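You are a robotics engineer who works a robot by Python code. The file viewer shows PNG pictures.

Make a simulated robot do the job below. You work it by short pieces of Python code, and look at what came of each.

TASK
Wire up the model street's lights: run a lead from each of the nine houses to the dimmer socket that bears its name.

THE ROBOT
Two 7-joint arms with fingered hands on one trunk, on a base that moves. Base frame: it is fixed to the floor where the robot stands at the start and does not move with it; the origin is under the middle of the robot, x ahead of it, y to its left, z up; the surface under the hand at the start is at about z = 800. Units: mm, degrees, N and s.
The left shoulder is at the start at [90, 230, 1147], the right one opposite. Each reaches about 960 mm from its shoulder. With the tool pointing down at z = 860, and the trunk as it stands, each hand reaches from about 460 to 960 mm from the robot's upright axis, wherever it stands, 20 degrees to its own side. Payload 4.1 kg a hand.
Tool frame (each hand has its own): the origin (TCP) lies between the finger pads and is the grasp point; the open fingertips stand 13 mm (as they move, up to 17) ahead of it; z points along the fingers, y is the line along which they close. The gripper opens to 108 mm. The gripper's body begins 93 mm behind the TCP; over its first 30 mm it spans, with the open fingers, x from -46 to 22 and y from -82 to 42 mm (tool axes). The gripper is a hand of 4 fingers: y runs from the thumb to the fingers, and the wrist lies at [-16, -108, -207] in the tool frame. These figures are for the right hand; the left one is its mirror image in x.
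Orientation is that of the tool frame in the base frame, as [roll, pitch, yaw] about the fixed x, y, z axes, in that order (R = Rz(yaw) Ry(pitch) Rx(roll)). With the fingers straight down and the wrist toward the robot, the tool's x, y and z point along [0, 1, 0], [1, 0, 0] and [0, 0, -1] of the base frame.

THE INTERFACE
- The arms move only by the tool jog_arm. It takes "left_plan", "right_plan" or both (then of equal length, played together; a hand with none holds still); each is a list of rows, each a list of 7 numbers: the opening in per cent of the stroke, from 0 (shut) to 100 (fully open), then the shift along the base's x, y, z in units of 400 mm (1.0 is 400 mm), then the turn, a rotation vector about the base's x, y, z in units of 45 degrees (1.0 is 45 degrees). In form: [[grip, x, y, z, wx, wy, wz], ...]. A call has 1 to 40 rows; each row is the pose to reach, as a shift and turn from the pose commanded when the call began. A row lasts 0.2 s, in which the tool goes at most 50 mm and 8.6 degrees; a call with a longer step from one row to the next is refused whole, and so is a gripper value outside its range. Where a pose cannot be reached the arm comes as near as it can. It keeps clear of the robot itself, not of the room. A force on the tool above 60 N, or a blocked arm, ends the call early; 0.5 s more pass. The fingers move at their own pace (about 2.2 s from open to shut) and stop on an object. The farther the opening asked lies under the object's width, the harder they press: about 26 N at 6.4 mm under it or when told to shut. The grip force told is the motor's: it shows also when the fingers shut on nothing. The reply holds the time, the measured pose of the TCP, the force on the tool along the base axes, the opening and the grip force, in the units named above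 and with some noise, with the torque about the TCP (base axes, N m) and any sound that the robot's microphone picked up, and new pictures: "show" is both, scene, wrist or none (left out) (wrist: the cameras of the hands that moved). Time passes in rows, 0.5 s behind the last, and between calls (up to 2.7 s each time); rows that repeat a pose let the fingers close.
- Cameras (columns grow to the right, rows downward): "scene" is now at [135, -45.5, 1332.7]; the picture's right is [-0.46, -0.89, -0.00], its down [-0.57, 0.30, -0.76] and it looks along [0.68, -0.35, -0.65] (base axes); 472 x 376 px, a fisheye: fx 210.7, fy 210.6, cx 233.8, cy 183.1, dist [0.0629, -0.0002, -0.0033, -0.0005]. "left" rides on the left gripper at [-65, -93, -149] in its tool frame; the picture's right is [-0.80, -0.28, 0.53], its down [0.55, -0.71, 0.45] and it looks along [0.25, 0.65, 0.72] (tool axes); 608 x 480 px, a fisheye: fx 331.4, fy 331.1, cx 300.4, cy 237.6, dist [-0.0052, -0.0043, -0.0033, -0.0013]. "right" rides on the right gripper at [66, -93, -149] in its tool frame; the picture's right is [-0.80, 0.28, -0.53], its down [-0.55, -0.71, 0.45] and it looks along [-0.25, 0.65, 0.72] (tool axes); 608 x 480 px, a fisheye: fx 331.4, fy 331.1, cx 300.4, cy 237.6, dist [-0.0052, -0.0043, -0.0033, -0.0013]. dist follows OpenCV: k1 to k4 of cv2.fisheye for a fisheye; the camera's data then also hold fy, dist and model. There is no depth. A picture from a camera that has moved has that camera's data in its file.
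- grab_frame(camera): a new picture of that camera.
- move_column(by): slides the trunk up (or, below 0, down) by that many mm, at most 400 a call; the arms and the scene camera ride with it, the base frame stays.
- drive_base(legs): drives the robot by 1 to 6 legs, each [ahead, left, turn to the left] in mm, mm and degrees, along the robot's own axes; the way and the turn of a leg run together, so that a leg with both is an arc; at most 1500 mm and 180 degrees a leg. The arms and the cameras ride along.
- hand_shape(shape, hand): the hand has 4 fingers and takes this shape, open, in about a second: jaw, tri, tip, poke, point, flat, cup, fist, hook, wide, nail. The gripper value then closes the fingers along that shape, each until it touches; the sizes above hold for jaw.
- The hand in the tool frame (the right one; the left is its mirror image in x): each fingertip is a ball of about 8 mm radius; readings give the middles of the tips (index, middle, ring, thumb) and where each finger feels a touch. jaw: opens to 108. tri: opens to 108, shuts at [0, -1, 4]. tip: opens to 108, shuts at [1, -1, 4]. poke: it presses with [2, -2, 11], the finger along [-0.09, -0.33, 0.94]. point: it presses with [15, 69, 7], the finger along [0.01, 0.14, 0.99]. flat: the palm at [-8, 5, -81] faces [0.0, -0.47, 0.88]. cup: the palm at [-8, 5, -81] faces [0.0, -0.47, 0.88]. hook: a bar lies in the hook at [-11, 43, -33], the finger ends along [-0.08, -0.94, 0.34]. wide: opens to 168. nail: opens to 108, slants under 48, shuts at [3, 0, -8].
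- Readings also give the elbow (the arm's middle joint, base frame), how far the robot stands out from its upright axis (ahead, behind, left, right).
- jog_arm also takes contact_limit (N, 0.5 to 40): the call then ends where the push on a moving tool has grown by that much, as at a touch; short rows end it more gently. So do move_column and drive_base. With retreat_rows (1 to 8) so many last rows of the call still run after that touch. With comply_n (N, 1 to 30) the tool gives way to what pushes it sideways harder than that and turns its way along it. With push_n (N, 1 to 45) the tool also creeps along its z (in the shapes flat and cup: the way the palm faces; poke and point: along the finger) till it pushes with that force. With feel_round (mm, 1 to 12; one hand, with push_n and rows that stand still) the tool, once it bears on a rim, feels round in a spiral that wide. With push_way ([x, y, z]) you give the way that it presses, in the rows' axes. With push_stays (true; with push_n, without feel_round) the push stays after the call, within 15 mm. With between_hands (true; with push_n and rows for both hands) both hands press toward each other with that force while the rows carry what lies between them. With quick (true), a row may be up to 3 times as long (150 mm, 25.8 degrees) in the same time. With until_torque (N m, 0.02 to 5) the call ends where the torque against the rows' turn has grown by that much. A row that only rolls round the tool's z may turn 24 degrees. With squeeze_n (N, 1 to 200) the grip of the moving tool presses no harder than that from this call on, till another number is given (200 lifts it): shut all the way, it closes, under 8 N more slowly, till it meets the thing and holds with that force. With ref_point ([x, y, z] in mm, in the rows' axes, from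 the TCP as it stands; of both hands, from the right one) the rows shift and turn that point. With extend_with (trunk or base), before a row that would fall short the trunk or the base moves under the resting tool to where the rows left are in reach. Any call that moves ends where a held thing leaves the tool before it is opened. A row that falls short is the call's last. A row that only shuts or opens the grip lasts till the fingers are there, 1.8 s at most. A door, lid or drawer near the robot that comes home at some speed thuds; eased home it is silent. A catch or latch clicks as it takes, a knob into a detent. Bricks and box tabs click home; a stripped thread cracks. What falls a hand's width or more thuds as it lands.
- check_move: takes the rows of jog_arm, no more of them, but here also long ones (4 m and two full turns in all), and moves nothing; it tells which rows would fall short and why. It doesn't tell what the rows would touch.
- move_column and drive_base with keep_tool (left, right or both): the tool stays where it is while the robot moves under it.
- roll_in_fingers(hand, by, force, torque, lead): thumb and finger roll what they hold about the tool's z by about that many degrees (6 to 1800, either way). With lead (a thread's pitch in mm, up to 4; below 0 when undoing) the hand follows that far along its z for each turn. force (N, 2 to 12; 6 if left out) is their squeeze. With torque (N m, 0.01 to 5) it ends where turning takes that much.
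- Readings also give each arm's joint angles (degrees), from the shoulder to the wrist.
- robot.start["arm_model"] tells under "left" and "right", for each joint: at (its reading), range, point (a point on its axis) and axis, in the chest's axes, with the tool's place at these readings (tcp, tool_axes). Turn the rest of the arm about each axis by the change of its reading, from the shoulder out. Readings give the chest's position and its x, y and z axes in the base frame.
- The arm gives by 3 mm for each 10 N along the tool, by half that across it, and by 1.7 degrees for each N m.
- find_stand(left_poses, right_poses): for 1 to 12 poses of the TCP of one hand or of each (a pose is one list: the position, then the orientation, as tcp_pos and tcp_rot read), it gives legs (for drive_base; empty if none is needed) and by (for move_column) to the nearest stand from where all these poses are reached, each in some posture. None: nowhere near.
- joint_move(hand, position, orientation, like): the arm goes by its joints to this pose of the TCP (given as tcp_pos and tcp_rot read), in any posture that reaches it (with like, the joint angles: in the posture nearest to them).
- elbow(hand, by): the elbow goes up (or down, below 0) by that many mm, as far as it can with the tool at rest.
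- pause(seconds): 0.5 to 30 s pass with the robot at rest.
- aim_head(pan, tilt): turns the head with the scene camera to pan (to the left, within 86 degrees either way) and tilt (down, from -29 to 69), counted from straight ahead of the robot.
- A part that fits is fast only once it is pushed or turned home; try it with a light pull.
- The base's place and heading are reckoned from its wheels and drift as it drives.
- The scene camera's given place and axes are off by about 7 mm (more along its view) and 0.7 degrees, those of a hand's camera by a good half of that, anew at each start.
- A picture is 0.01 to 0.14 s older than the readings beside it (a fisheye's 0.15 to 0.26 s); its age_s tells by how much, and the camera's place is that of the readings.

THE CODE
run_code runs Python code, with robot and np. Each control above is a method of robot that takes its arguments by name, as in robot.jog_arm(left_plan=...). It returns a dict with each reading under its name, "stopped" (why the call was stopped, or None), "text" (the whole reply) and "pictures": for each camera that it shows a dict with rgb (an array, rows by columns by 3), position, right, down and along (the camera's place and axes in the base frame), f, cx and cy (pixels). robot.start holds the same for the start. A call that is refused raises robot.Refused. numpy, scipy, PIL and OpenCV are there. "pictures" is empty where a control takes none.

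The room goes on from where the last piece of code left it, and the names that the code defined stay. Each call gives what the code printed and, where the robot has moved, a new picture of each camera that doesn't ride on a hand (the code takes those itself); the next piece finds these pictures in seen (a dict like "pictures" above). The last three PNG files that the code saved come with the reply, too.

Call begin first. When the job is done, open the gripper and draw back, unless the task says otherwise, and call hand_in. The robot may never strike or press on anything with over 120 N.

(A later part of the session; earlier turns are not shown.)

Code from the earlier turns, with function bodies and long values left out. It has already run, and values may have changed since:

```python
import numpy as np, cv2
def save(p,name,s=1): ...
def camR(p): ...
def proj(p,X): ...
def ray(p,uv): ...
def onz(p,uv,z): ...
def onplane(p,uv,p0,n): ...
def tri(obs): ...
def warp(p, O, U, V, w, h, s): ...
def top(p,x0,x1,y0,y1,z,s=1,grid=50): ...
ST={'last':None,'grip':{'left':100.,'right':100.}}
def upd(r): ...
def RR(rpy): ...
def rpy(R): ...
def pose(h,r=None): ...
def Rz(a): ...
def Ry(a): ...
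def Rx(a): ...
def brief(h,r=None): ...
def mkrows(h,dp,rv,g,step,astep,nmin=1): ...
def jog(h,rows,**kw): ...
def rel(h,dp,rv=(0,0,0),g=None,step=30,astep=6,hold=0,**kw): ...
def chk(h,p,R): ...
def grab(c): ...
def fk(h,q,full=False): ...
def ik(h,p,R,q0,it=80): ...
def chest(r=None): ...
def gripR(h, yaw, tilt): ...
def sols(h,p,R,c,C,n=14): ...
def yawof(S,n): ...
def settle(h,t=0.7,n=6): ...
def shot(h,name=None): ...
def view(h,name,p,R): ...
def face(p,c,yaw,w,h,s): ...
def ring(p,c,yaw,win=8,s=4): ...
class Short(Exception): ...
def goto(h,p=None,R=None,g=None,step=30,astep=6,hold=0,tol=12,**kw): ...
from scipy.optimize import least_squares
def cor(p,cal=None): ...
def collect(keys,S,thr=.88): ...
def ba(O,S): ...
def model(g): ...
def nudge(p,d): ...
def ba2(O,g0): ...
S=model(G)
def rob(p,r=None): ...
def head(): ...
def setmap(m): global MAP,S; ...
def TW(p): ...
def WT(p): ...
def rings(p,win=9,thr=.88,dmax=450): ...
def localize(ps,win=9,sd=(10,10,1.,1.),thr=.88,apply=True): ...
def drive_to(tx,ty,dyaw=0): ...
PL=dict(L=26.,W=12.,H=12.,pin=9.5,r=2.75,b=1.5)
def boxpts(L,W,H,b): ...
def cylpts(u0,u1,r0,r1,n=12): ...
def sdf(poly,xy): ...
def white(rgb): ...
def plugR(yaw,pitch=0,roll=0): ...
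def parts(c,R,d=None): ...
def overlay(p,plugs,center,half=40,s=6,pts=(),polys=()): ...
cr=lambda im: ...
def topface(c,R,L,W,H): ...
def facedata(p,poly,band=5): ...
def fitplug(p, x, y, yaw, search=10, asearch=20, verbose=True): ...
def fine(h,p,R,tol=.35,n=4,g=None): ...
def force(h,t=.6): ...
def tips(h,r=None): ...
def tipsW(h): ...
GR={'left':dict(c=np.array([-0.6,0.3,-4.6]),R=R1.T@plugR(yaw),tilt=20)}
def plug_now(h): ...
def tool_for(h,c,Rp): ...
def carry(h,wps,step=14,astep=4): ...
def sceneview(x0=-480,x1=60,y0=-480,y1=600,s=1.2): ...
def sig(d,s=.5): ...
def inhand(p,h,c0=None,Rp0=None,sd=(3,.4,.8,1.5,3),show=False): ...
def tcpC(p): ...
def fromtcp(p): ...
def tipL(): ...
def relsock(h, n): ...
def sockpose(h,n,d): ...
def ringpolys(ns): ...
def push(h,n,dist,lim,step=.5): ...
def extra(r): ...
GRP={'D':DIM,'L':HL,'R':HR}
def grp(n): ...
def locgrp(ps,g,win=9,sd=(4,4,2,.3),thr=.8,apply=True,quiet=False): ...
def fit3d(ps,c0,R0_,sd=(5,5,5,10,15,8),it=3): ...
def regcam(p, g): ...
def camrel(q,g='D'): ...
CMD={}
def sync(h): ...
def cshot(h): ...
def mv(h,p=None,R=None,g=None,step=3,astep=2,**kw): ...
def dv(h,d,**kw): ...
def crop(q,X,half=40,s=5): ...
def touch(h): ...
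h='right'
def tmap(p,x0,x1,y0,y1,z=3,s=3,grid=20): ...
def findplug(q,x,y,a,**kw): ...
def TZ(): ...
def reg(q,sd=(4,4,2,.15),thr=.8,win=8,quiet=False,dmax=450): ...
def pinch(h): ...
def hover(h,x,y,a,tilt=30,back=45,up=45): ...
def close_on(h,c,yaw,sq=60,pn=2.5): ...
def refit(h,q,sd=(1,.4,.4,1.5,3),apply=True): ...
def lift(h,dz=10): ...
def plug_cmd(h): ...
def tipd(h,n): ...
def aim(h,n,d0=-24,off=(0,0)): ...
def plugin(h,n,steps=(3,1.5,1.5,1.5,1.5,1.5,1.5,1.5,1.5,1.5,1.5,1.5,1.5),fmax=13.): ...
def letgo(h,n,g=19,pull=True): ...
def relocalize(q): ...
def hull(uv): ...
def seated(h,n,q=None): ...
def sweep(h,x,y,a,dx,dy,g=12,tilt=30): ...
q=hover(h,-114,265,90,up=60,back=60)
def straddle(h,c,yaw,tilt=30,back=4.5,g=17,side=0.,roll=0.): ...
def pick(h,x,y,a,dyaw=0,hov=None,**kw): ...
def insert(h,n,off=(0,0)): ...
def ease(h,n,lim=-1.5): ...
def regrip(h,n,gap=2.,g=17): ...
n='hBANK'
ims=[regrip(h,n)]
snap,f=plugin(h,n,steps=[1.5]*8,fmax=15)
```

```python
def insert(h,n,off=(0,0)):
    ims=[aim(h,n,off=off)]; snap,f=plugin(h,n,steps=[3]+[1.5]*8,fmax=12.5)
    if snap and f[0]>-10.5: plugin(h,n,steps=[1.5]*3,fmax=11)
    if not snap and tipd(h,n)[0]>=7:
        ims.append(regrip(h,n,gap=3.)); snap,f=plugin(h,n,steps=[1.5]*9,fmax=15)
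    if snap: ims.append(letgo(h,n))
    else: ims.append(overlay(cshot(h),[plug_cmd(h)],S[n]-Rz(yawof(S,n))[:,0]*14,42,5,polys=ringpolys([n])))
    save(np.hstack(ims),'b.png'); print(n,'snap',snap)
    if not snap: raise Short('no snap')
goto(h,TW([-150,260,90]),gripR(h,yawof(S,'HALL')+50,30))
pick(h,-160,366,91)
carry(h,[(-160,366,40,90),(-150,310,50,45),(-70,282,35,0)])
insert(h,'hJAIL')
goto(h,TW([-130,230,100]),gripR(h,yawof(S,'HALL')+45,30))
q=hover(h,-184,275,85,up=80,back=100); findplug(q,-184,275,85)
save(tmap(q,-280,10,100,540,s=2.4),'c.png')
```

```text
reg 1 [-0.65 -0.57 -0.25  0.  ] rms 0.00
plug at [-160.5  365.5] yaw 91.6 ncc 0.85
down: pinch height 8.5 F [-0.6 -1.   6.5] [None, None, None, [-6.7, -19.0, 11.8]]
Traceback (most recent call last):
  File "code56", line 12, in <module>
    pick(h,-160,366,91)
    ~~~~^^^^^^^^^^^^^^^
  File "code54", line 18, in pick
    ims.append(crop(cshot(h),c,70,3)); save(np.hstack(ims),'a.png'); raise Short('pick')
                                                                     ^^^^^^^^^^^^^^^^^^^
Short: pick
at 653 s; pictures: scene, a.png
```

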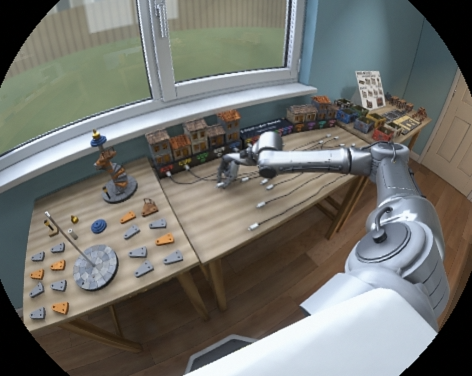

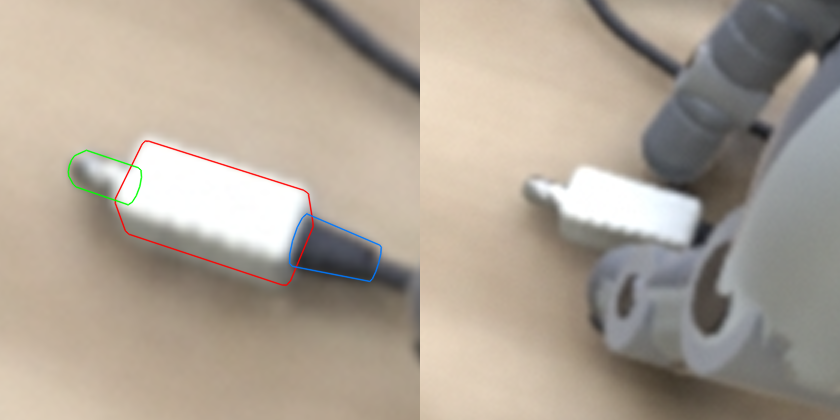

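```python
def straddle(h,c,yaw,tilt=30,back=4.5,g=17,side=0.,roll=0.):
    Rg=Rz(yaw)@Rx(roll)@Rz(-yaw)@gripR(h,yaw,tilt); P=c+Rz(yaw)@[-back,side,0]; P[2]=TZ()+10; t=P-Rg@pinch(h)
    mv(h,t+[0,0,16],Rg,g=g,step=8,astep=3); settle(h,.5,2)
    r=mv(h,t+[0,0,4],Rg,step=2,contact_limit=4)
    if r['stopped']: print('early touch',touch(h)); return False
    f0=np.zeros(3)
    for z in [1.5,.5,-.5,-1.5,-2.5,-3.5,-4.5]:
        r=mv(h,t+[0,0,z],Rg,step=.8); f=force(h,.5)-f0
        if f[2]>2 or r['stopped']: break
    hz=(CMD[h][0]+CMD[h][1]@pinch(h))[2]-TZ(); T=touch(h)
    print('down: pinch height %.1f'%hz,'F',f.round(1),T)
    return f[2]<8 and np.hypot(f[0],f[1])<3 and T[1] is None and T[2] is None and all(x is None or x[2]>8 for x in T)
dv(h,[0,0,1],step=1)
c=TW([-160.5,365.5,PL['H']/2]); yaw=yawof(S,'HALL')+91.6
close_on(h,c,yaw); save(lift(h),'a.png')
carry(h,[(-160,366,40,90),(-150,310,50,45),(-70,282,35,0)])
insert(h,'hJAIL')
goto(h,TW([-130,230,100]),gripR(h,yawof(S,'HALL')+45,30))
q=hover(h,-184,275,85,up=80,back=100); findplug(q,-184,275,85)
save(tmap(q,-280,10,100,540,s=2.4),'c.png')
```

```text
closed: open 6.2 gf 13.4 [[3.5, 5.0, 4.4], None, None, [0.3, -8.0, 3.3]] m [-0.7 -0.5 -0.3  0. ] tcp h 13.2
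inhand d [ 2.990e+00  2.000e+00 -1.000e-02  1.175e+01 -1.000e-01] tip shift [ 2.53  6.48 -0.04] rms 0.12
GR [ 3.84 -2.04 11.5 ]
lifted: open 6.5 gf 11.7 None []
inhand d [ -1.96  -0.44   0.13 -10.25  -0.44] tip shift [-2.31 -4.36 -0.04] rms 0.08
(-160, 366, 40, 90) F [0.0, -0.5, 0.1] open 7.0 J [33, 74, -48, 118, 44, -43, 85]
(-150, 310, 50, 45) F [0.6, 0.2, 0.2] open 7.7 J [30, 64, -42, 123, 21, -84, 125]
(-70, 282, 35, 0) F [-0.6, -0.7, 0.8] open 7.8 J [46, 42, -46, 93, 16, -114, 148]
loc L ['hFORGE', 'hJAIL'] [ 1.25 -0.44 -0.11  0.2 ] rms px 0.02
inhand d [ -2.4   -0.04  -0.08 -11.58  -4.43] tip shift [-2.91 -4.44 -1.78] rms 0.14
loc L ['hFORGE', 'hJAIL'] [-0.05 -0.62 -0.63  0.02] rms px 0.05
inhand d [-0.33 -0.04 -0.02 -0.6  -0.98] tip shift [-0.34 -0.27 -0.39] rms 0.17
0.0:(-0.9 -0.4 0.5) 1.5:(-0.4 -0.7 -0.0) 3.0:(-3.2 -0.8 0.3) 4.5:(-4.6 -1.6 0.4) 6.0:(-6.9 -2.2 0.6) 7.5:(-8.6 -1.4 1.1) 9.0:(-10.0 -0.9 1.1) 10.5:(-8.4 -1.8 0.6) 12.0:(-8.3 -1.5 1.1) ['heard: snap']
13.5:(-2.8 -0.7 0.3) 15.0:(-6.4 0.7 -1.3) 16.5:(-9.9 1.5 -0.7)
pull [ 3.5 -2.1 -0.3] []
hJAIL snap True
reg 1 [0.15 0.6  0.17 0.  ] rms 0.00
plug at [-183.3  272.4] yaw 83.2 ncc 0.84
at 712 s; pictures: scene, a.png, b.png, c.png
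```

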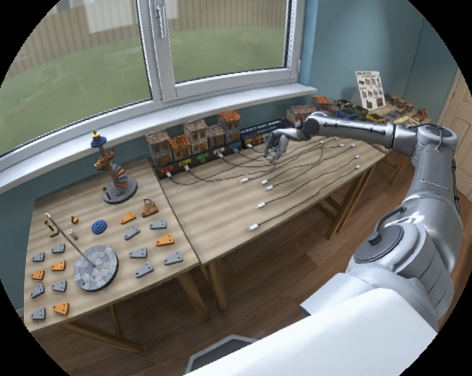

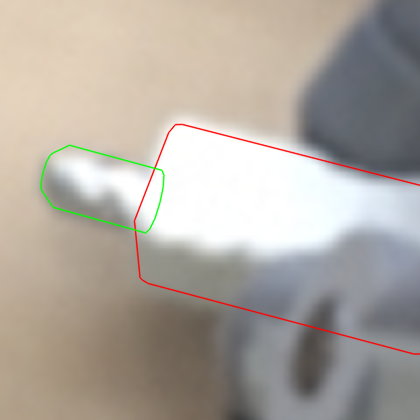

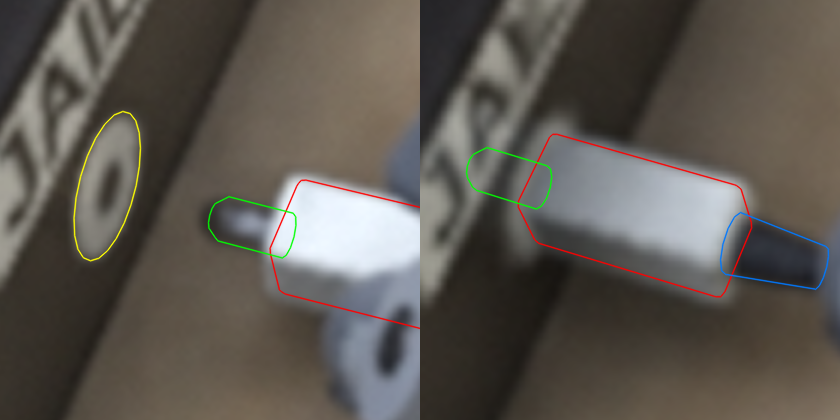

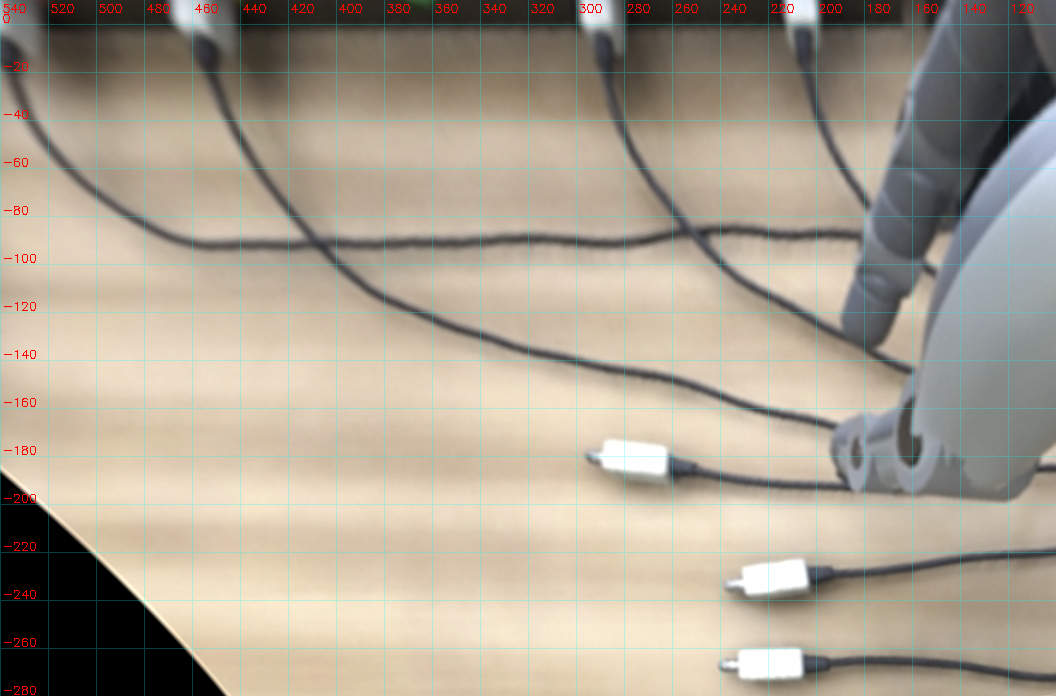

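```python
def lift(h,dz=10):
    r=dv(h,[0,0,dz],step=2); q=cshot(h); print('lifted: open',ST['last'][h+'_opening'],'gf',ST['last'][h+'_finger_force'],r['stopped'] or '',extra(r) or '')
    # nominal: square between the fingers, height as on the table
    Rp=GR[h]['R']; up=Rp[:,2]; u=np.cross([0,1. if h=='left' else -1.,0],up); u/=np.linalg.norm(u); Rn=np.array([u,np.cross(up,u),up]).T
    P=pinch(h); d=GR[h]['c']-P; hz=np.clip(d@up,-5.6,-2.5); hz=.5*hz+.5*-4.3
    GR[h]=dict(c=P+u*(d@Rp[:,0])+up*hz,R=Rn); print('along %.1f below %.1f'%(d@Rp[:,0],d@up))
    return refit(h,q,sd=(2,.8,.4,4,1.5))
def plugin(h,n,steps=(3,)+(1.5,)*12,fmax=13.):
    Rs=Rz(yawof(S,n)); snap=False; log=[]
    for s in steps:
        r=dv(h,Rs@[s,0,0],step=.6); e=extra(r); f=Rs.T@force(h,.5); e+=extra(ST['last']); d=tipd(h,n)
        log.append('%.1f:(%.1f %.1f %.1f)%s'%(d[0],*f,' '+str(e) if e else ''))
        if any('snap' in x or 'click' in x for x in e): snap=True
        if r['stopped']: log.append(r['stopped']); break
        if f[0]<-(11 if snap else fmax) or (d[0]<3.5 and f[0]<-7.5) or np.hypot(f[1],f[2])>5: break
    print(' '.join(log)); return snap,f
pick(h,-183,272,83)
carry(h,[(-183,275,45,80),(-150,345,55,40),(-65,360,35,0)])
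insert(h,'hFORGE')
goto(h,TW([-150,300,130]),gripR(h,yawof(S,'HALL')+55,25))
goto(h,rob([520,-430,1120]),gripR(h,head()+65,10)); brief(h)
```

```text
reg 2 [0.83 0.14 0.86 0.56] rms 0.02
plug at [-183.8  273.8] yaw 82.8 ncc 0.79
down: pinch height 8.5 F [-0.5 -0.8  2.4] [None, None, None, [-7.5, -19.6, 12.7]]
closed: open 5.8 gf 19.5 [[0.9, 7.1, 4.1], None, None, [0.1, -5.7, 4.9]] m [ 0.   0.5 -0.8 -0.1] tcp h 13.2
inhand d [-0.   -1.33 -0.02 -0.8  -0.09] tip shift [-0.   -1.64 -0.05] rms 0.09
GR [-0.59  1.32  9.03]
lifted: open 7.8 gf 11.8  
along 2.1 below -4.8
inhand d [ 0.13 -1.07  0.05 -2.21 -1.52] tip shift [ 0.11 -1.91 -0.53] rms 0.11
(-183, 275, 45, 80) F [-1.3, 0.0, 1.1] open 6.6 J [27, 85, -44, 114, 67, -28, 62]
(-150, 345, 55, 40) F [0.2, -0.9, -0.3] open 6.6 J [28, 61, -40, 124, 20, -78, 118]
(-65, 360, 35, 0) F [0.2, 0.6, 0.0] open 6.6 J [44, 37, -46, 98, 10, -109, 140]
loc L ['hFORGE'] [0.69 0.09 0.13 0.  ] rms px 0.00
inhand d [ 0.4   0.47 -0.21  0.89 -3.45] tip shift [ 0.35  0.81 -1.53] rms 0.11
loc L ['hFORGE'] [-0.22 -1.28  0.3   0.  ] rms px 0.01
inhand d [-0.63 -0.11  0.   -0.62 -1.44] tip shift [-0.64 -0.35 -0.55] rms 0.17
0.0:(-0.4 -0.2 0.0) 1.5:(0.1 -1.0 -0.3) 3.0:(-3.2 -1.3 -0.3) 4.5:(-4.1 -0.4 -0.0) 6.0:(-5.3 -1.2 0.2) 7.5:(-9.0 -0.9 0.3) 9.0:(-10.9 -0.7 0.8) 10.5:(-13.3 0.1 0.8)
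regrip F [-0.1 -0.1 -0.4] 6.0 [[1.6, 6.0, 3.7], None, None, [0.7, -6.1, 3.0]]
8.0:(-2.2 0.2 0.1) 9.5:(-8.9 0.7 -0.2) 11.0:(-11.8 1.7 -0.3) 12.5:(-11.0 0.9 0.1) 14.0:(-9.7 0.2 0.1) ['heard: snap'] 15.5:(-12.7 0.7 0.1)
pull [ 1.  -0.7  1.6] []
no rings L
hFORGE snap True
right pos [618.2, -131.9, 1120.3] rot [-179.9, -10.1, 59.6] F [-0.9, 0.3, 0.7] open 22.4 gf 0.0 J [33, 110, -14, 132, 85, -71, 78] stop None
at 789 s; pictures: scene, a.png, b.png
```

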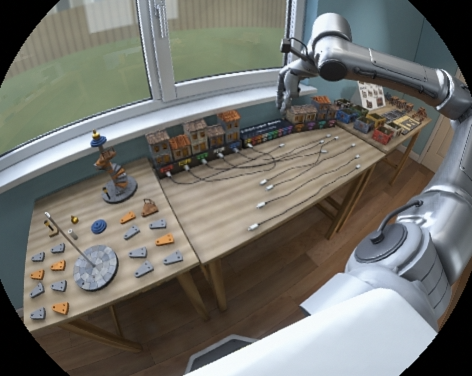

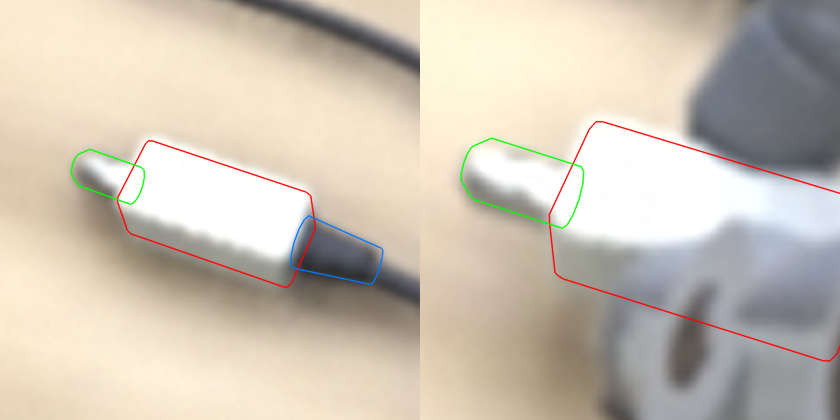

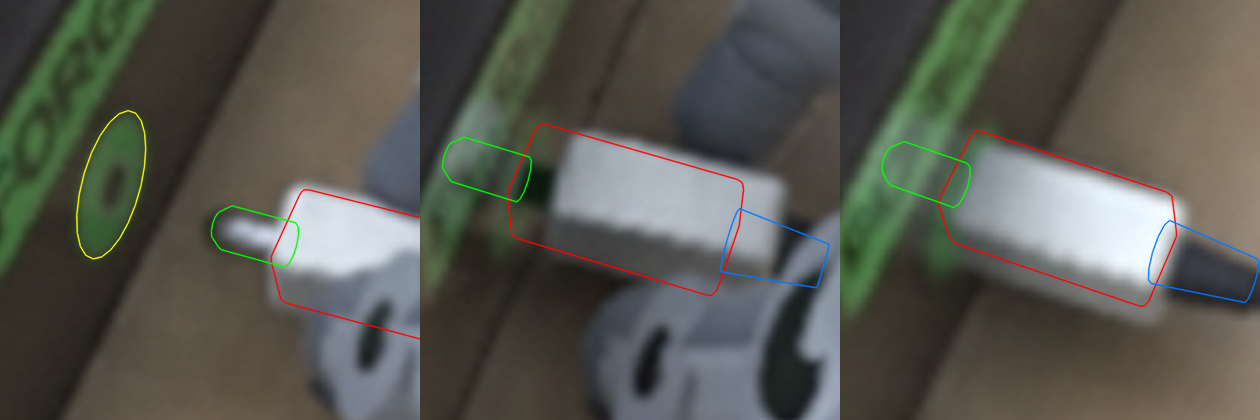

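```python
drive_to(-800,-240)
r=upd(robot.aim_head(pan=10,tilt=42))
h='left'; ty=yawof(S,'HALL')
goto(h,TW([-200,150,220]),gripR(h,ty-85,25)); brief(h)
goto(h,TW([-150,130,110]),gripR(h,ty-88,30)); q=sync(h); brief(h)
localize([q],win=16,sd=(30,30,1,1.5),thr=.9)
save(q,'a.png',1.5)
```

```text
drive [[10.8, -908.7, 0.0]] [69.7, -555.2, -4.4] None
left pos [694.7, -217.2, 1019.7] rot [-179.8, 25.2, 90.5] F [0.5, -0.3, 0.5] open 21.1 gf 0.1 J [67, 99, -70, 100, -68, 40, -156] stop None
left pos [745.0, -245.1, 907.1] rot [179.7, 29.8, 87.7] F [0.4, -0.3, -0.3] open 21.1 gf 0.2 J [57, 86, -72, 91, -62, 28, -168] stop None
loc ['INN', 'SHOP', 'JAIL', 'HALL', 'FORGE', 'GATE', 'BANK', 'DOCK'] [17.33 19.11 -1.14  2.39] rms px 0.02
at 800 s; pictures: scene, a.png
```

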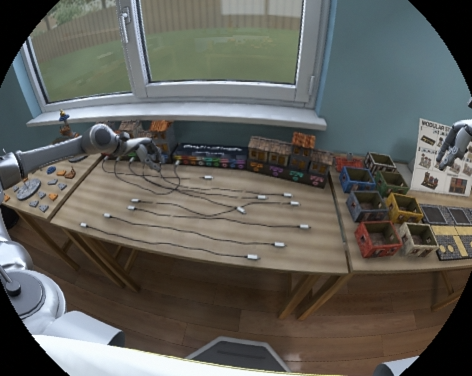

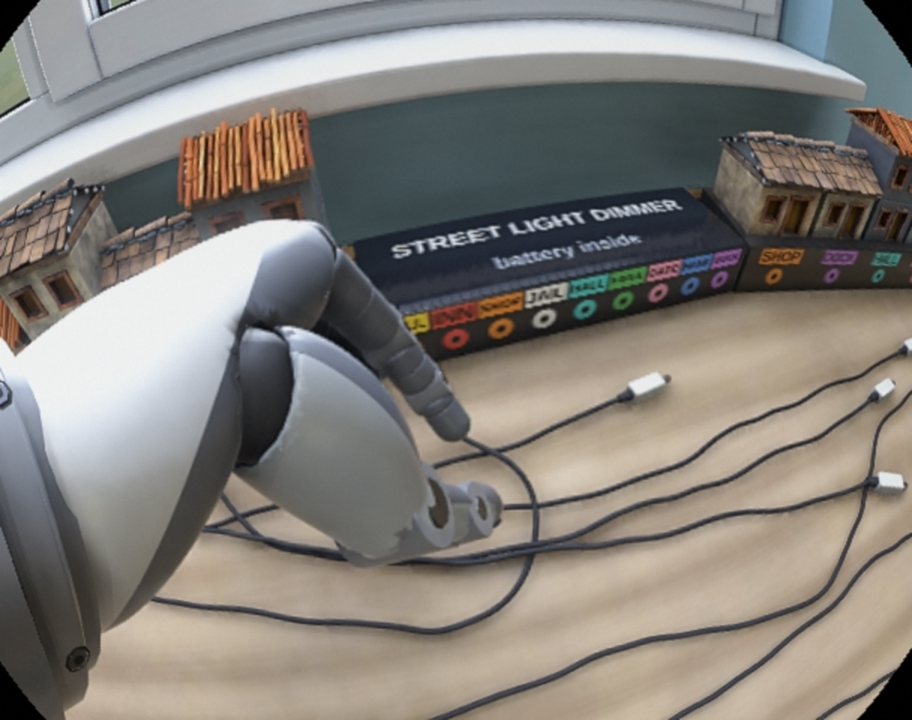

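```python
localize([q],sd=(30,30,1,1.5)); ty=yawof(S,'HALL')
save(tmap(q,-330,10,-380,200,s=2),'c.png')
w=WT(onz(q,np.array([648,385])/1.5,TZ()+8)); print(w)
pick(h,w[0],w[1],-82)
carry(h,[(w[0]-10,w[1],45,-75),(-90,50,50,-35),(-65,99,35,0)])
insert(h,'INN')
```

```text
loc ['INN', 'SHOP', 'JAIL', 'HALL', 'FORGE', 'GATE', 'BANK', 'DOCK'] [17.36 19.08 -1.2   2.39] rms px 0.02
[-72.88389277 -16.18938787   8.        ]
reg 7 [-1.82 -0.52  2.33 -0.21] rms 0.22
plug at [-71.6 -15.2] yaw -83.5 ncc 0.86
down: pinch height 8.5 F [0.2 0.5 6.1] [None, None, None, [7.6, -19.2, 11.7]]
closed: open 8.3 gf 18.0 [[-1.7, 4.7, 3.5], None, None, [0.0, -8.0, 3.7]] m [-0.   0.2 -0.1 -0.1] tcp h 13.1
inhand d [ 0.23 -2.16 -0.04 -4.94 -0.14] tip shift [ 0.15 -4.06 -0.1 ] rms 0.09
GR [-1.94 -2.15 10.35]
lifted: open 7.2 gf 12.5  
along 5.1 below -4.7
inhand d [-0.97 -1.88 -0.29 -0.22 -1.98] tip shift [-0.98 -1.96 -1.05] rms 0.13
(np.float64(-82.8838927663668), np.float64(-16.189387872071293), 45, -75) F [0.1, 0.6, -0.5] open 7.2 J [75, 68, -86, 92, -116, 30, -94]
(-90, 50, 50, -35) F [-1.2, 0.4, 0.3] open 8.2 J [71, 67, -76, 104, -140, 69, -47]
(-65, 99, 35, 0) F [-0.1, 0.2, -0.2] open 7.9 J [73, 56, -76, 90, -138, 94, -28]
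loc D ['INN', 'SHOP', 'JAIL', 'HALL'] [ 1.73  0.02 -0.69  0.31] rms px 0.03
inhand d [ 0.73 -0.68 -0.25  0.15 -1.71] tip shift [ 0.72 -0.63 -0.9 ] rms 0.10
loc D ['INN', 'SHOP', 'JAIL', 'HALL'] [ 0.69  0.69 -0.11  0.06] rms px 0.08
inhand d [ 0.85 -0.59 -0.08 -1.23 -0.58] tip shift [ 0.84 -1.07 -0.3 ] rms 0.10
0.0:(-0.0 0.3 -0.3) 1.5:(-0.2 -0.1 -0.5) 3.0:(-1.0 -0.2 -0.5) 4.5:(-2.6 0.3 -0.1) 6.0:(-4.3 0.2 -0.0) 7.5:(-5.7 0.6 0.2) 9.0:(-8.6 0.4 -0.3) 10.5:(-10.9 1.2 0.6) 12.0:(-11.4 1.3 0.9)
regrip F [-0.9  1.8 -0.2] 4.4 [[-1.3, 5.5, 5.0], None, None, [-0.1, -5.9, 2.7]]
8.0:(-5.5 1.7 0.1) 9.5:(-7.4 1.0 1.1) ['heard: snap'] 11.0:(-8.0 1.0 1.1) 12.5:(-11.2 0.5 1.8)
pull [2.3 2.6 0.3] []
INN snap True
at 873 s; pictures: scene, c.png, a.png, b.png
```

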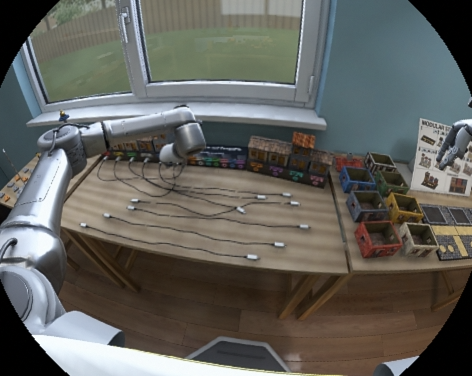

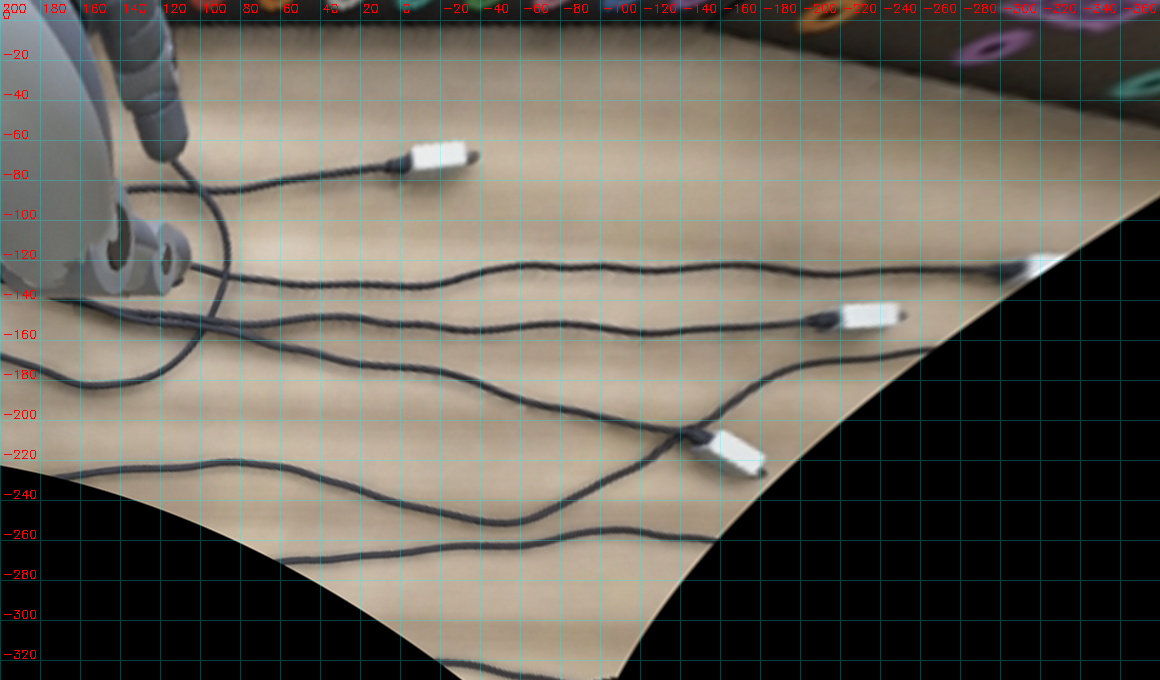

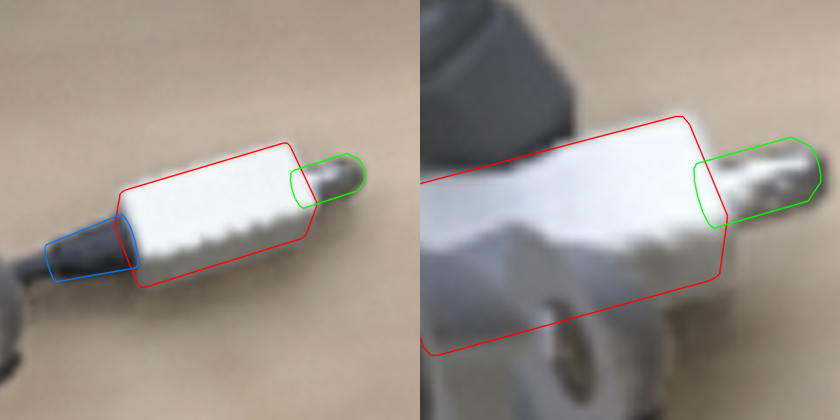

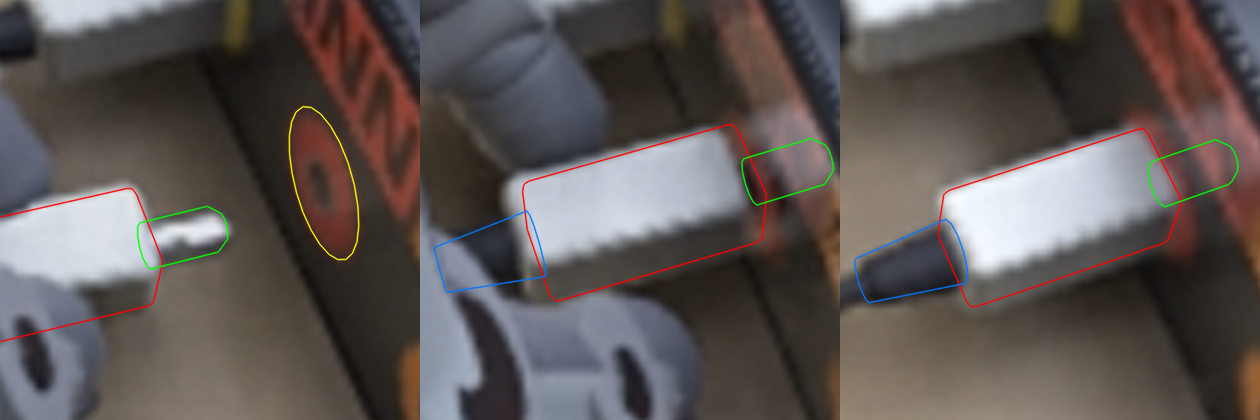

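```python
def lift(h,dz=10):
    r=dv(h,[0,0,dz],step=2); q=cshot(h); print('lifted: open',ST['last'][h+'_opening'],'gf',ST['last'][h+'_finger_force'],r['stopped'] or '',extra(r) or '')
    Rp=GR[h]['R']; up=Rp[:,2]; u=np.cross([0,1. if h=='left' else -1.,0],up); u/=np.linalg.norm(u); Rn=np.array([u,np.cross(up,u),up]).T
    P=pinch(h); d=GR[h]['c']-P; hz=np.clip(d@up,-5.6,-2.5); hz=.4*hz+.6*-4.6
    GR[h]=dict(c=P+u*(d@Rp[:,0])+up*hz+[0,-2. if h=='left' else 0,0],R=Rn); print('along %.1f below %.1f'%(d@Rp[:,0],d@up))
    return refit(h,q,sd=(2,.8,.4,4,1.5))
def carry(h,wps,step=14,astep=4):
    ty=yawof(S,'HALL')
    for x,y,z,a in wps:
        t,R=tool_for(h,TW([x,y,z]),plugR(ty+a)); goto(h,t,R,step=step,astep=astep); r=ST['last']
        if r[h+'_opening']<4.5 or np.linalg.norm(r[h+'_wrist_force'])>3.5: brief(h)
        if r[h+'_opening']<3: raise Short('lost')
    print('carried; J',np.round(r[h+'_joint angles']).astype(int).tolist(),'open',r[h+'_opening'])
goto(h,TW([-170,-30,110]),gripR(h,yawof(S,'HALL')-50,30))
goto(h,TW([-230,-250,110]),gripR(h,yawof(S,'HALL')-88,30)); q=sync(h); reg(q); brief(h)
save(tmap(q,-420,-20,-460,-120,s=2.4),'c.png')
c,yaw,sc=findplug(q,-255,-373,-88,search=14)
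w=WT(c); pick(h,w[0],w[1],yaw-yawof(S,'HALL'))
carry(h,[(w[0],w[1],55,-85),(-250,-150,70,-55),(-190,30,60,-20),(-65,66,35,0)])
insert(h,'SHOP')
```

```text
reg 3 [ 1.19 -0.39 -1.3   0.15] rms 0.05
left pos [636.4, -622.1, 908.7] rot [-180.0, 29.9, 88.5] F [-0.5, -0.5, -0.6] open 22.7 gf 0.1 J [82, 49, -76, 116, -131, 60, -70] stop None
plug at [-262.1 -363.7] yaw -89.1 ncc 0.90
reg 4 [-1.98  0.2   0.    0.47] rms 0.11
plug at [-262.3 -361.9] yaw -89.1 ncc 0.89
down: pinch height 11.5 F [-1.   0.1  4.6] [None, None, None, [6.5, -18.6, 12.9]]
closed: open 10.1 gf 11.5 [[-0.9, 5.0, 3.5], None, None, [-0.5, -6.9, 2.4]] m [ 1.2  1.5  0.3 -0.1] tcp h 14.9
inhand d [-0.27 -0.34 -0.05 -0.77 -0.15] tip shift [-0.27 -0.63 -0.1 ] rms 0.11
GR [ 0.23 -0.34 11.25]
lifted: open 10.1 gf 11.8  
along 3.6 below -6.5
inhand d [-0.34  0.6  -0.05  1.4  -1.31] tip shift [-0.35  1.14 -0.55] rms 0.13
carried; J [69, 52, -70, 90, -142, 98, -28] open 10.0
loc D ['SHOP', 'JAIL', 'HALL', 'FORGE'] [ 1.52 -2.22  0.   -0.61] rms px 0.03
inhand d [ 1.11  0.   -0.01  0.38  0.11] tip shift [1.11 0.15 0.03] rms 0.09
loc D ['SHOP', 'JAIL', 'HALL', 'FORGE'] [-0.4  -1.15 -0.59 -0.35] rms px 0.07
inhand d [ 0.49 -0.2  -0.07 -0.57 -1.18] tip shift [ 0.49 -0.42 -0.52] rms 0.09
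0.0:(-0.3 -0.1 -0.1) 1.5:(-0.8 0.2 -0.3) 3.0:(-1.7 0.2 -0.4) 4.5:(-3.1 1.1 0.7) 6.0:(-4.7 1.3 0.4) 7.5:(-6.4 1.3 0.5) 9.0:(-7.5 0.9 1.0) 10.5:(-10.5 0.2 1.7) 12.0:(-7.5 2.1 0.4)
regrip F [-0.8  0.1  0. ] 5.9 [[-1.2, 8.0, 4.1], None, None, [-0.7, -4.4, 2.6]]
8.0:(-2.6 -0.1 0.6) 9.5:(-6.2 -0.2 -0.1) 11.0:(-7.9 -0.3 -0.2) ['heard: snap'] 12.5:(-10.1 -0.6 0.0) 14.0:(-14.6 -1.5 0.0)
pull [2.4 0.7 0.1] []
SHOP snap True
at 953 s; pictures: scene, c.png, a.png, b.png
```

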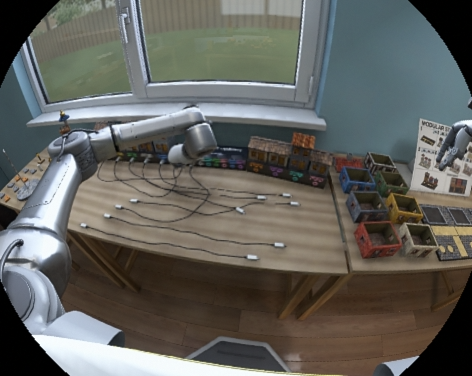

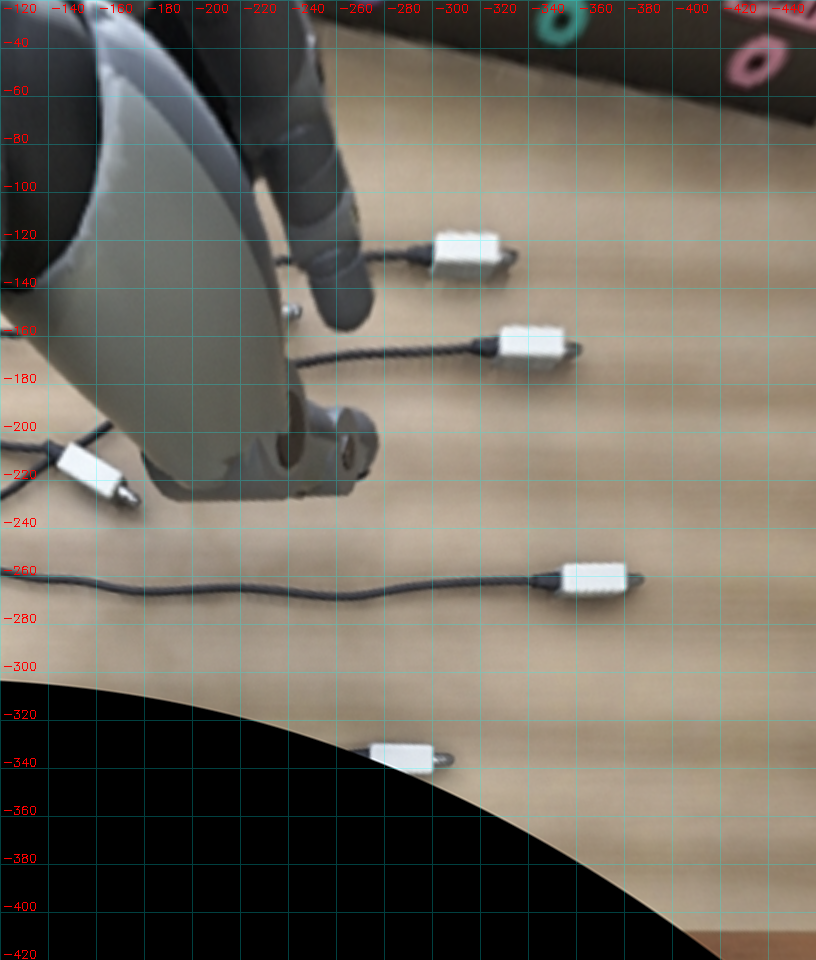

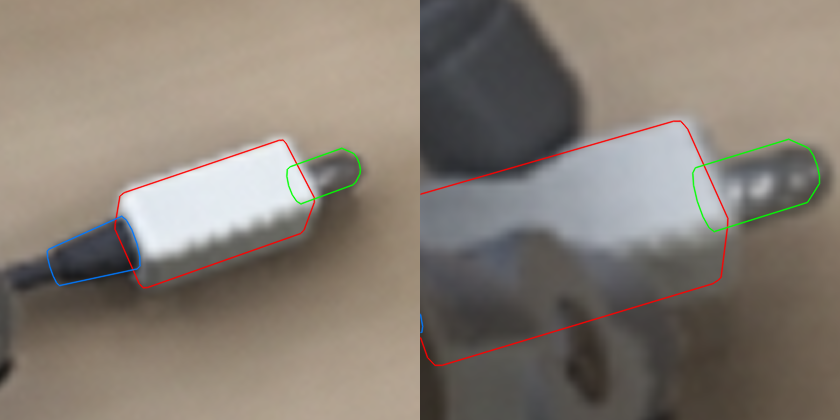

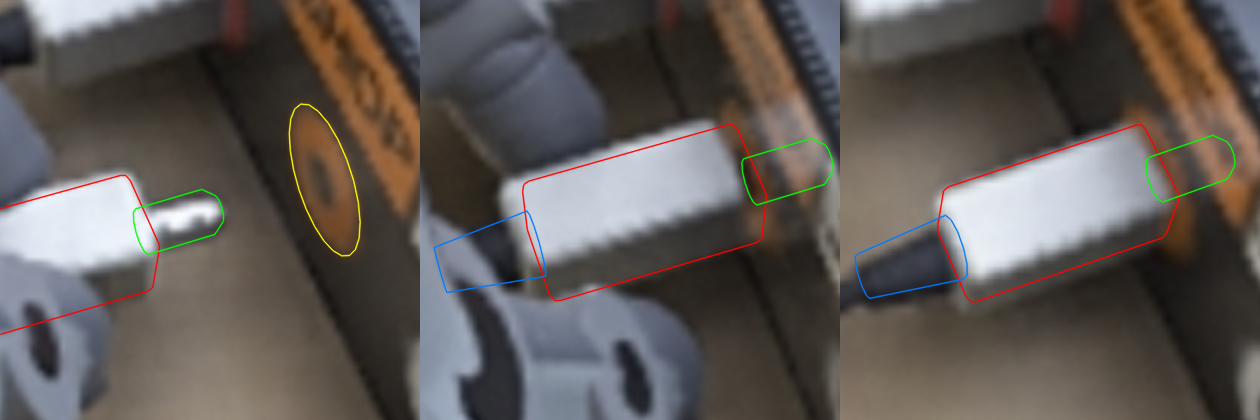

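```python
def locgrp(ps,g,win=9,sd=(4,4,2,.3),thr=.8,apply=True,quiet=False):
    O=[o for p in ps for o in rings(p,win,thr) if o[1] in GRP[g]]
    if not O: print('no rings',g); return None
    c=np.mean([S[o[1]] for o in O],0)
    def f(m): return np.r_[np.concatenate([(proj(p,Rz(m[3])@(S[n]-c)+c+m[:3])-uv)/.12 for p,n,uv,sc in O]),m/np.array(sd)]
    s=least_squares(f,np.zeros(4),loss='soft_l1'); m=s.x
    if not quiet: print('loc',g,len(O),m.round(2),'rms px %.2f'%(s.fun[:-4].std()*.12))
    if apply:
        for n in S: S[n]=Rz(m[3])@(S[n]-c)+c+m[:3]
    return m
def insert(h,n,off=(0,0)):
    ims=[aim(h,n,off=off)]; snap,f=plugin(h,n,steps=[3]+[1.5]*9,fmax=12.5)
    if snap and f[0]>-10.5: plugin(h,n,steps=[1.2]*3,fmax=10.5)
    if not snap and tipd(h,n)[0]>=7:
        ims.append(regrip(h,n,gap=3.)); snap,f=plugin(h,n,steps=[1.5]*9,fmax=15)
    if snap: ims.append(letgo(h,n))
    else: ims.append(overlay(cshot(h),[plug_cmd(h)],S[n]-Rz(yawof(S,n))[:,0]*14,42,5,polys=ringpolys([n])))
    save(np.hstack(ims),'b.png'); print(n,'snap',snap)
    if not snap: raise Short('no snap')
goto(h,TW([-140,60,110]),gripR(h,yawof(S,'HALL')-45,30))
goto(h,TW([-150,70,110]),gripR(h,yawof(S,'HALL')-85,30)); q=sync(h); localize([q],sd=(30,30,3,1.5))
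save(tmap(q,-330,10,-330,160,s=2),'c.png')
q=hover(h,-149,-232,-88,up=60,back=70); c,yaw,sc=findplug(q,-149,-232,-88)
save(tmap(q,-260,-60,-380,-140,s=3),'a.png')
```

```text
loc ['JAIL', 'HALL', 'FORGE', 'GATE', 'BANK', 'DOCK', 'hSHOP'] [17.44 19.51 -0.62  2.04] rms px 0.14
reg 4 [-0.63 -0.85  1.15  0.25] rms 0.05
plug at [-148.4 -222.9] yaw -86.5 ncc 0.89
at 961 s; pictures: scene, c.png, a.png
```

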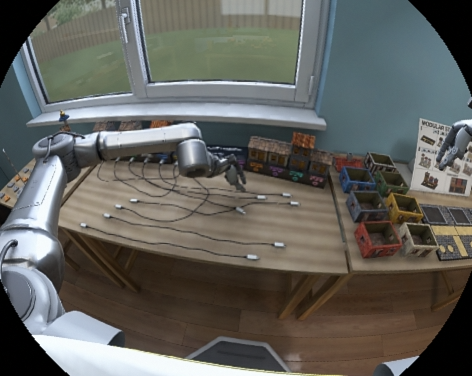

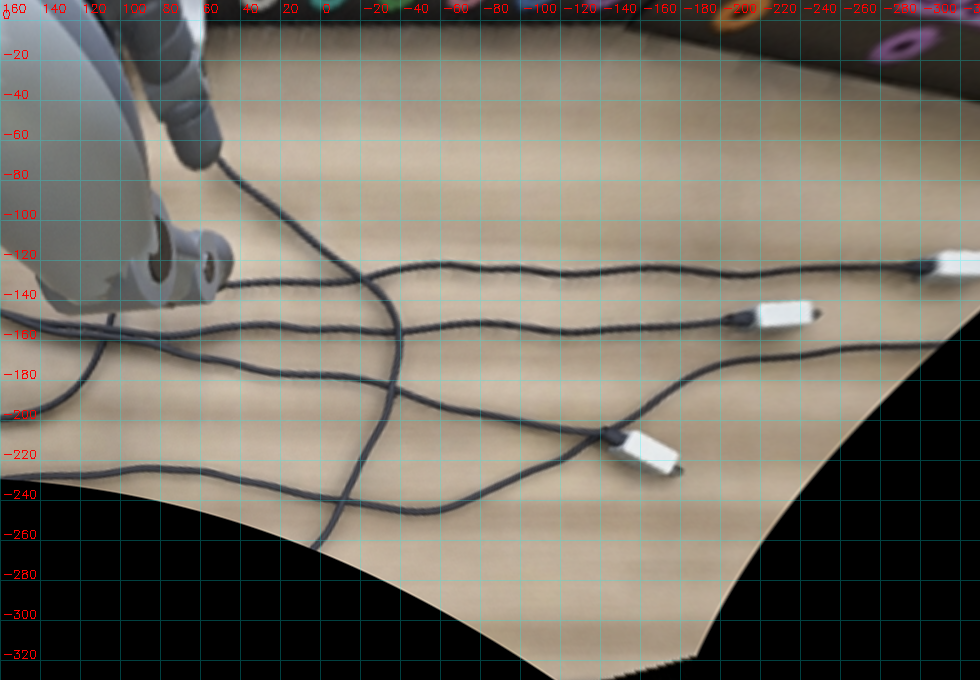

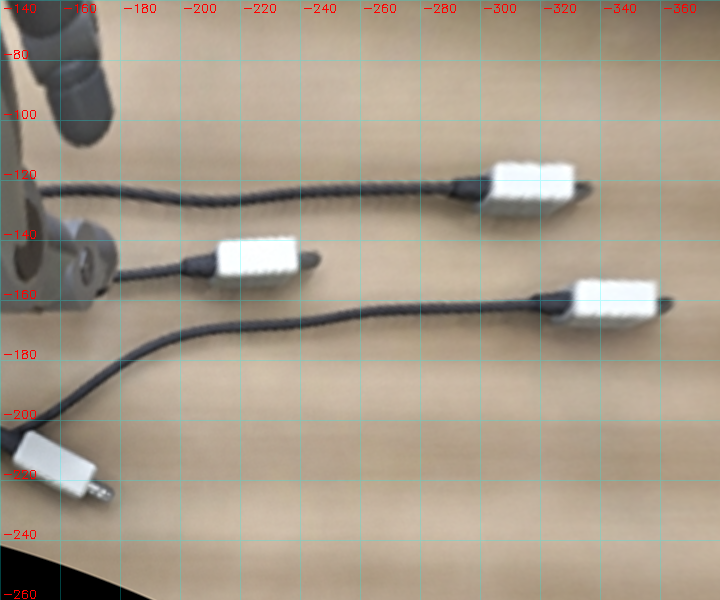

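```python
pick(h,-148,-223,-87,g=15,side=.7)
carry(h,[(-148,-223,55,-85),(-170,-90,70,-50),(-140,10,60,-15),(-65,33,38,0)])
insert(h,'JAIL')
goto(h,TW([-140,40,110]),gripR(h,yawof(S,'HALL')-45,30))
goto(h,TW([-170,70,120]),gripR(h,yawof(S,'HALL')-85,30)); q=sync(h); reg(q)
save(tmap(q,-380,10,-360,160,s=1.8),'c.png')
```

```text
reg 4 [ 0.35  0.65 -0.52  0.07] rms 0.02
plug at [-148.3 -223.1] yaw -86.3 ncc 0.89
down: pinch height 10.5 F [-0.1 -0.2  2.3] [None, None, None, None]
closed: open 0.7 gf 26.0 [[-1.2, 4.9, 5.4], None, None, [-0.5, -6.8, 4.4]] m [-0.8 -0.6 -0.2 -0. ] tcp h 15.9
inhand d [ 0.36 -1.16 -0.06 -1.95 -0.18] tip shift [ 0.35 -1.91 -0.13] rms 0.13
GR [-0.2  -1.12 12.57]
lifted: open 0.8 gf 26.1  
along 4.6 below -7.5
inhand d [-0.44 -0.32 -0.18  0.13 -3.92] tip shift [-0.49 -0.27 -1.69] rms 0.14
Traceback (most recent call last):
  File "code63", line 2, in <module>
    pick(h,-148,-223,-87,g=15,side=.7)
    ~~~~^^^^^^^^^^^^^^^^^^^^^^^^^^^^^^
  File "code54", line 20, in pick
    if ST['last'][h+'_opening']<5: raise Short('lost')
                                   ^^^^^^^^^^^^^^^^^^^
Short: lost
at 974 s; pictures: scene, a.png
```

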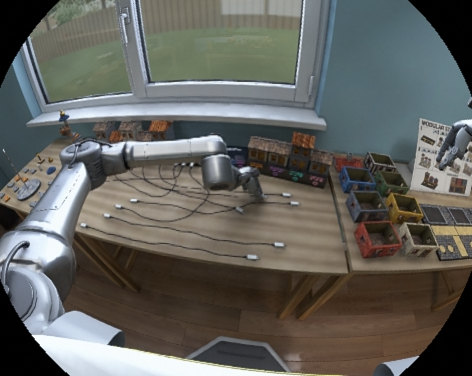

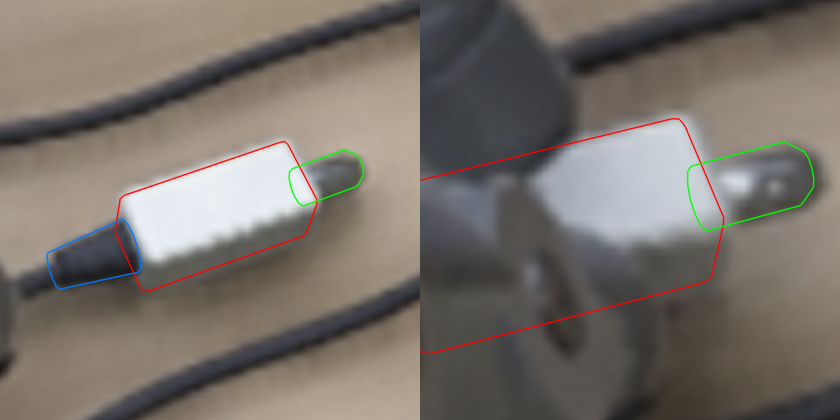

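```python
def setdown(h,g=19):
    c,Rp=plug_cmd(h); dz=c[2]-TZ()-PL['H']/2
    if dz>4: dv(h,[0,0,-(dz-3)],step=3,contact_limit=3)
    r=dv(h,[0,0,-5],step=.7,contact_limit=2.5)
    r=jog(h,[[g,0,0,0,0,0,0]]*2); dv(h,[0,0,25],step=5)
ty=yawof(S,'HALL')
t,R=tool_for(h,TW([-90,-205,16]),plugR(ty-80)); mv(h,t,R,step=5); print(ST['last']['left_opening'],touch(h))
setdown(h)
pick(h,-90,-205,-80)
```

```text
0.2 [None, None, None, None]
reg 4 [ 0.07  0.97 -0.02 -0.14] rms 0.03
plug at [ -91.3 -210.1] yaw -67.5 ncc 0.89
down: pinch height 9.5 F [-0.2  0.3  3.3] [None, None, None, [7.8, -18.5, 12.9]]
closed: open 5.6 gf 11.6 [[-1.1, 5.2, 4.2], None, None, [0.3, -7.3, 3.7]] m [ 0.4 -1.1 -0.1  0. ] tcp h 13.7
inhand d [-0.48 -1.29 -0.07  0.49 -0.19] tip shift [-0.48 -1.1  -0.14] rms 0.15
GR [-2.36 -1.3  11.36]
lifted: open 5.9 gf 11.5  
along 5.8 below -5.3
inhand d [-0.03  0.35 -0.09  2.21 -2.51] tip shift [-0.06  1.19 -1.05] rms 0.17
at 997 s; pictures: scene, a.png
```

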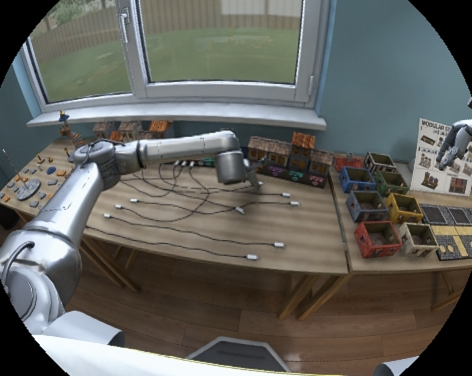

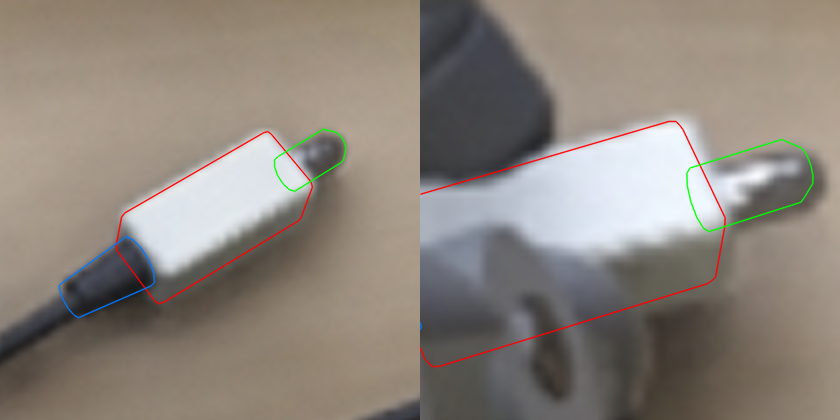

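```python
carry(h,[(-100,-200,45,-65),(-150,-90,60,-45),(-140,10,55,-15),(-65,33,38,0)],step=11)
insert(h,'JAIL')
goto(h,TW([-140,40,110]),gripR(h,yawof(S,'HALL')-45,30))
goto(h,TW([-170,70,120]),gripR(h,yawof(S,'HALL')-85,30)); q=sync(h); reg(q)
save(tmap(q,-380,10,-360,160,s=1.8),'c.png')
```

```text
left pos [808.3, -346.5, 845.4] rot [179.5, 32.6, 173.6] F [0.0, -0.7, 0.1] open 4.4 gf 12.0 J [72, 49, -72, 91, -141, 99, -26] stop None
carried; J [72, 49, -72, 91, -141, 99, -26] open 4.4
loc D 4 [ 1.81 -0.69  0.54  0.07] rms px 0.03
inhand d [ 0.84 -0.59 -0.17 -1.88 -1.76] tip shift [ 0.82 -1.31 -0.85] rms 0.08
loc D 4 [ 0.94 -0.09  0.26  0.11] rms px 0.06
inhand d [ 0.1  -0.05 -0.02 -0.04  0.81] tip shift [ 0.1  -0.07  0.29] rms 0.09
0.0:(-1.7 -0.1 0.0) 1.5:(-1.9 -0.2 -0.2) 3.0:(-3.6 -0.4 0.2) 4.5:(-4.8 -0.4 0.6) 6.0:(-7.5 -0.8 0.6) 7.5:(-8.9 -0.5 1.0) 9.0:(-11.4 -0.9 1.4) 10.5:(-8.1 -1.0 1.4) ['heard: snap'] 12.0:(-8.9 -0.1 0.2) 13.5:(-12.5 -1.2 0.3)
pull [ 1.5 -0.7  1.2] []
JAIL snap True
reg 5 [-1.09 -0.31 -1.15  0.05] rms 0.05
at 1045 s; pictures: scene, b.png, c.png
```

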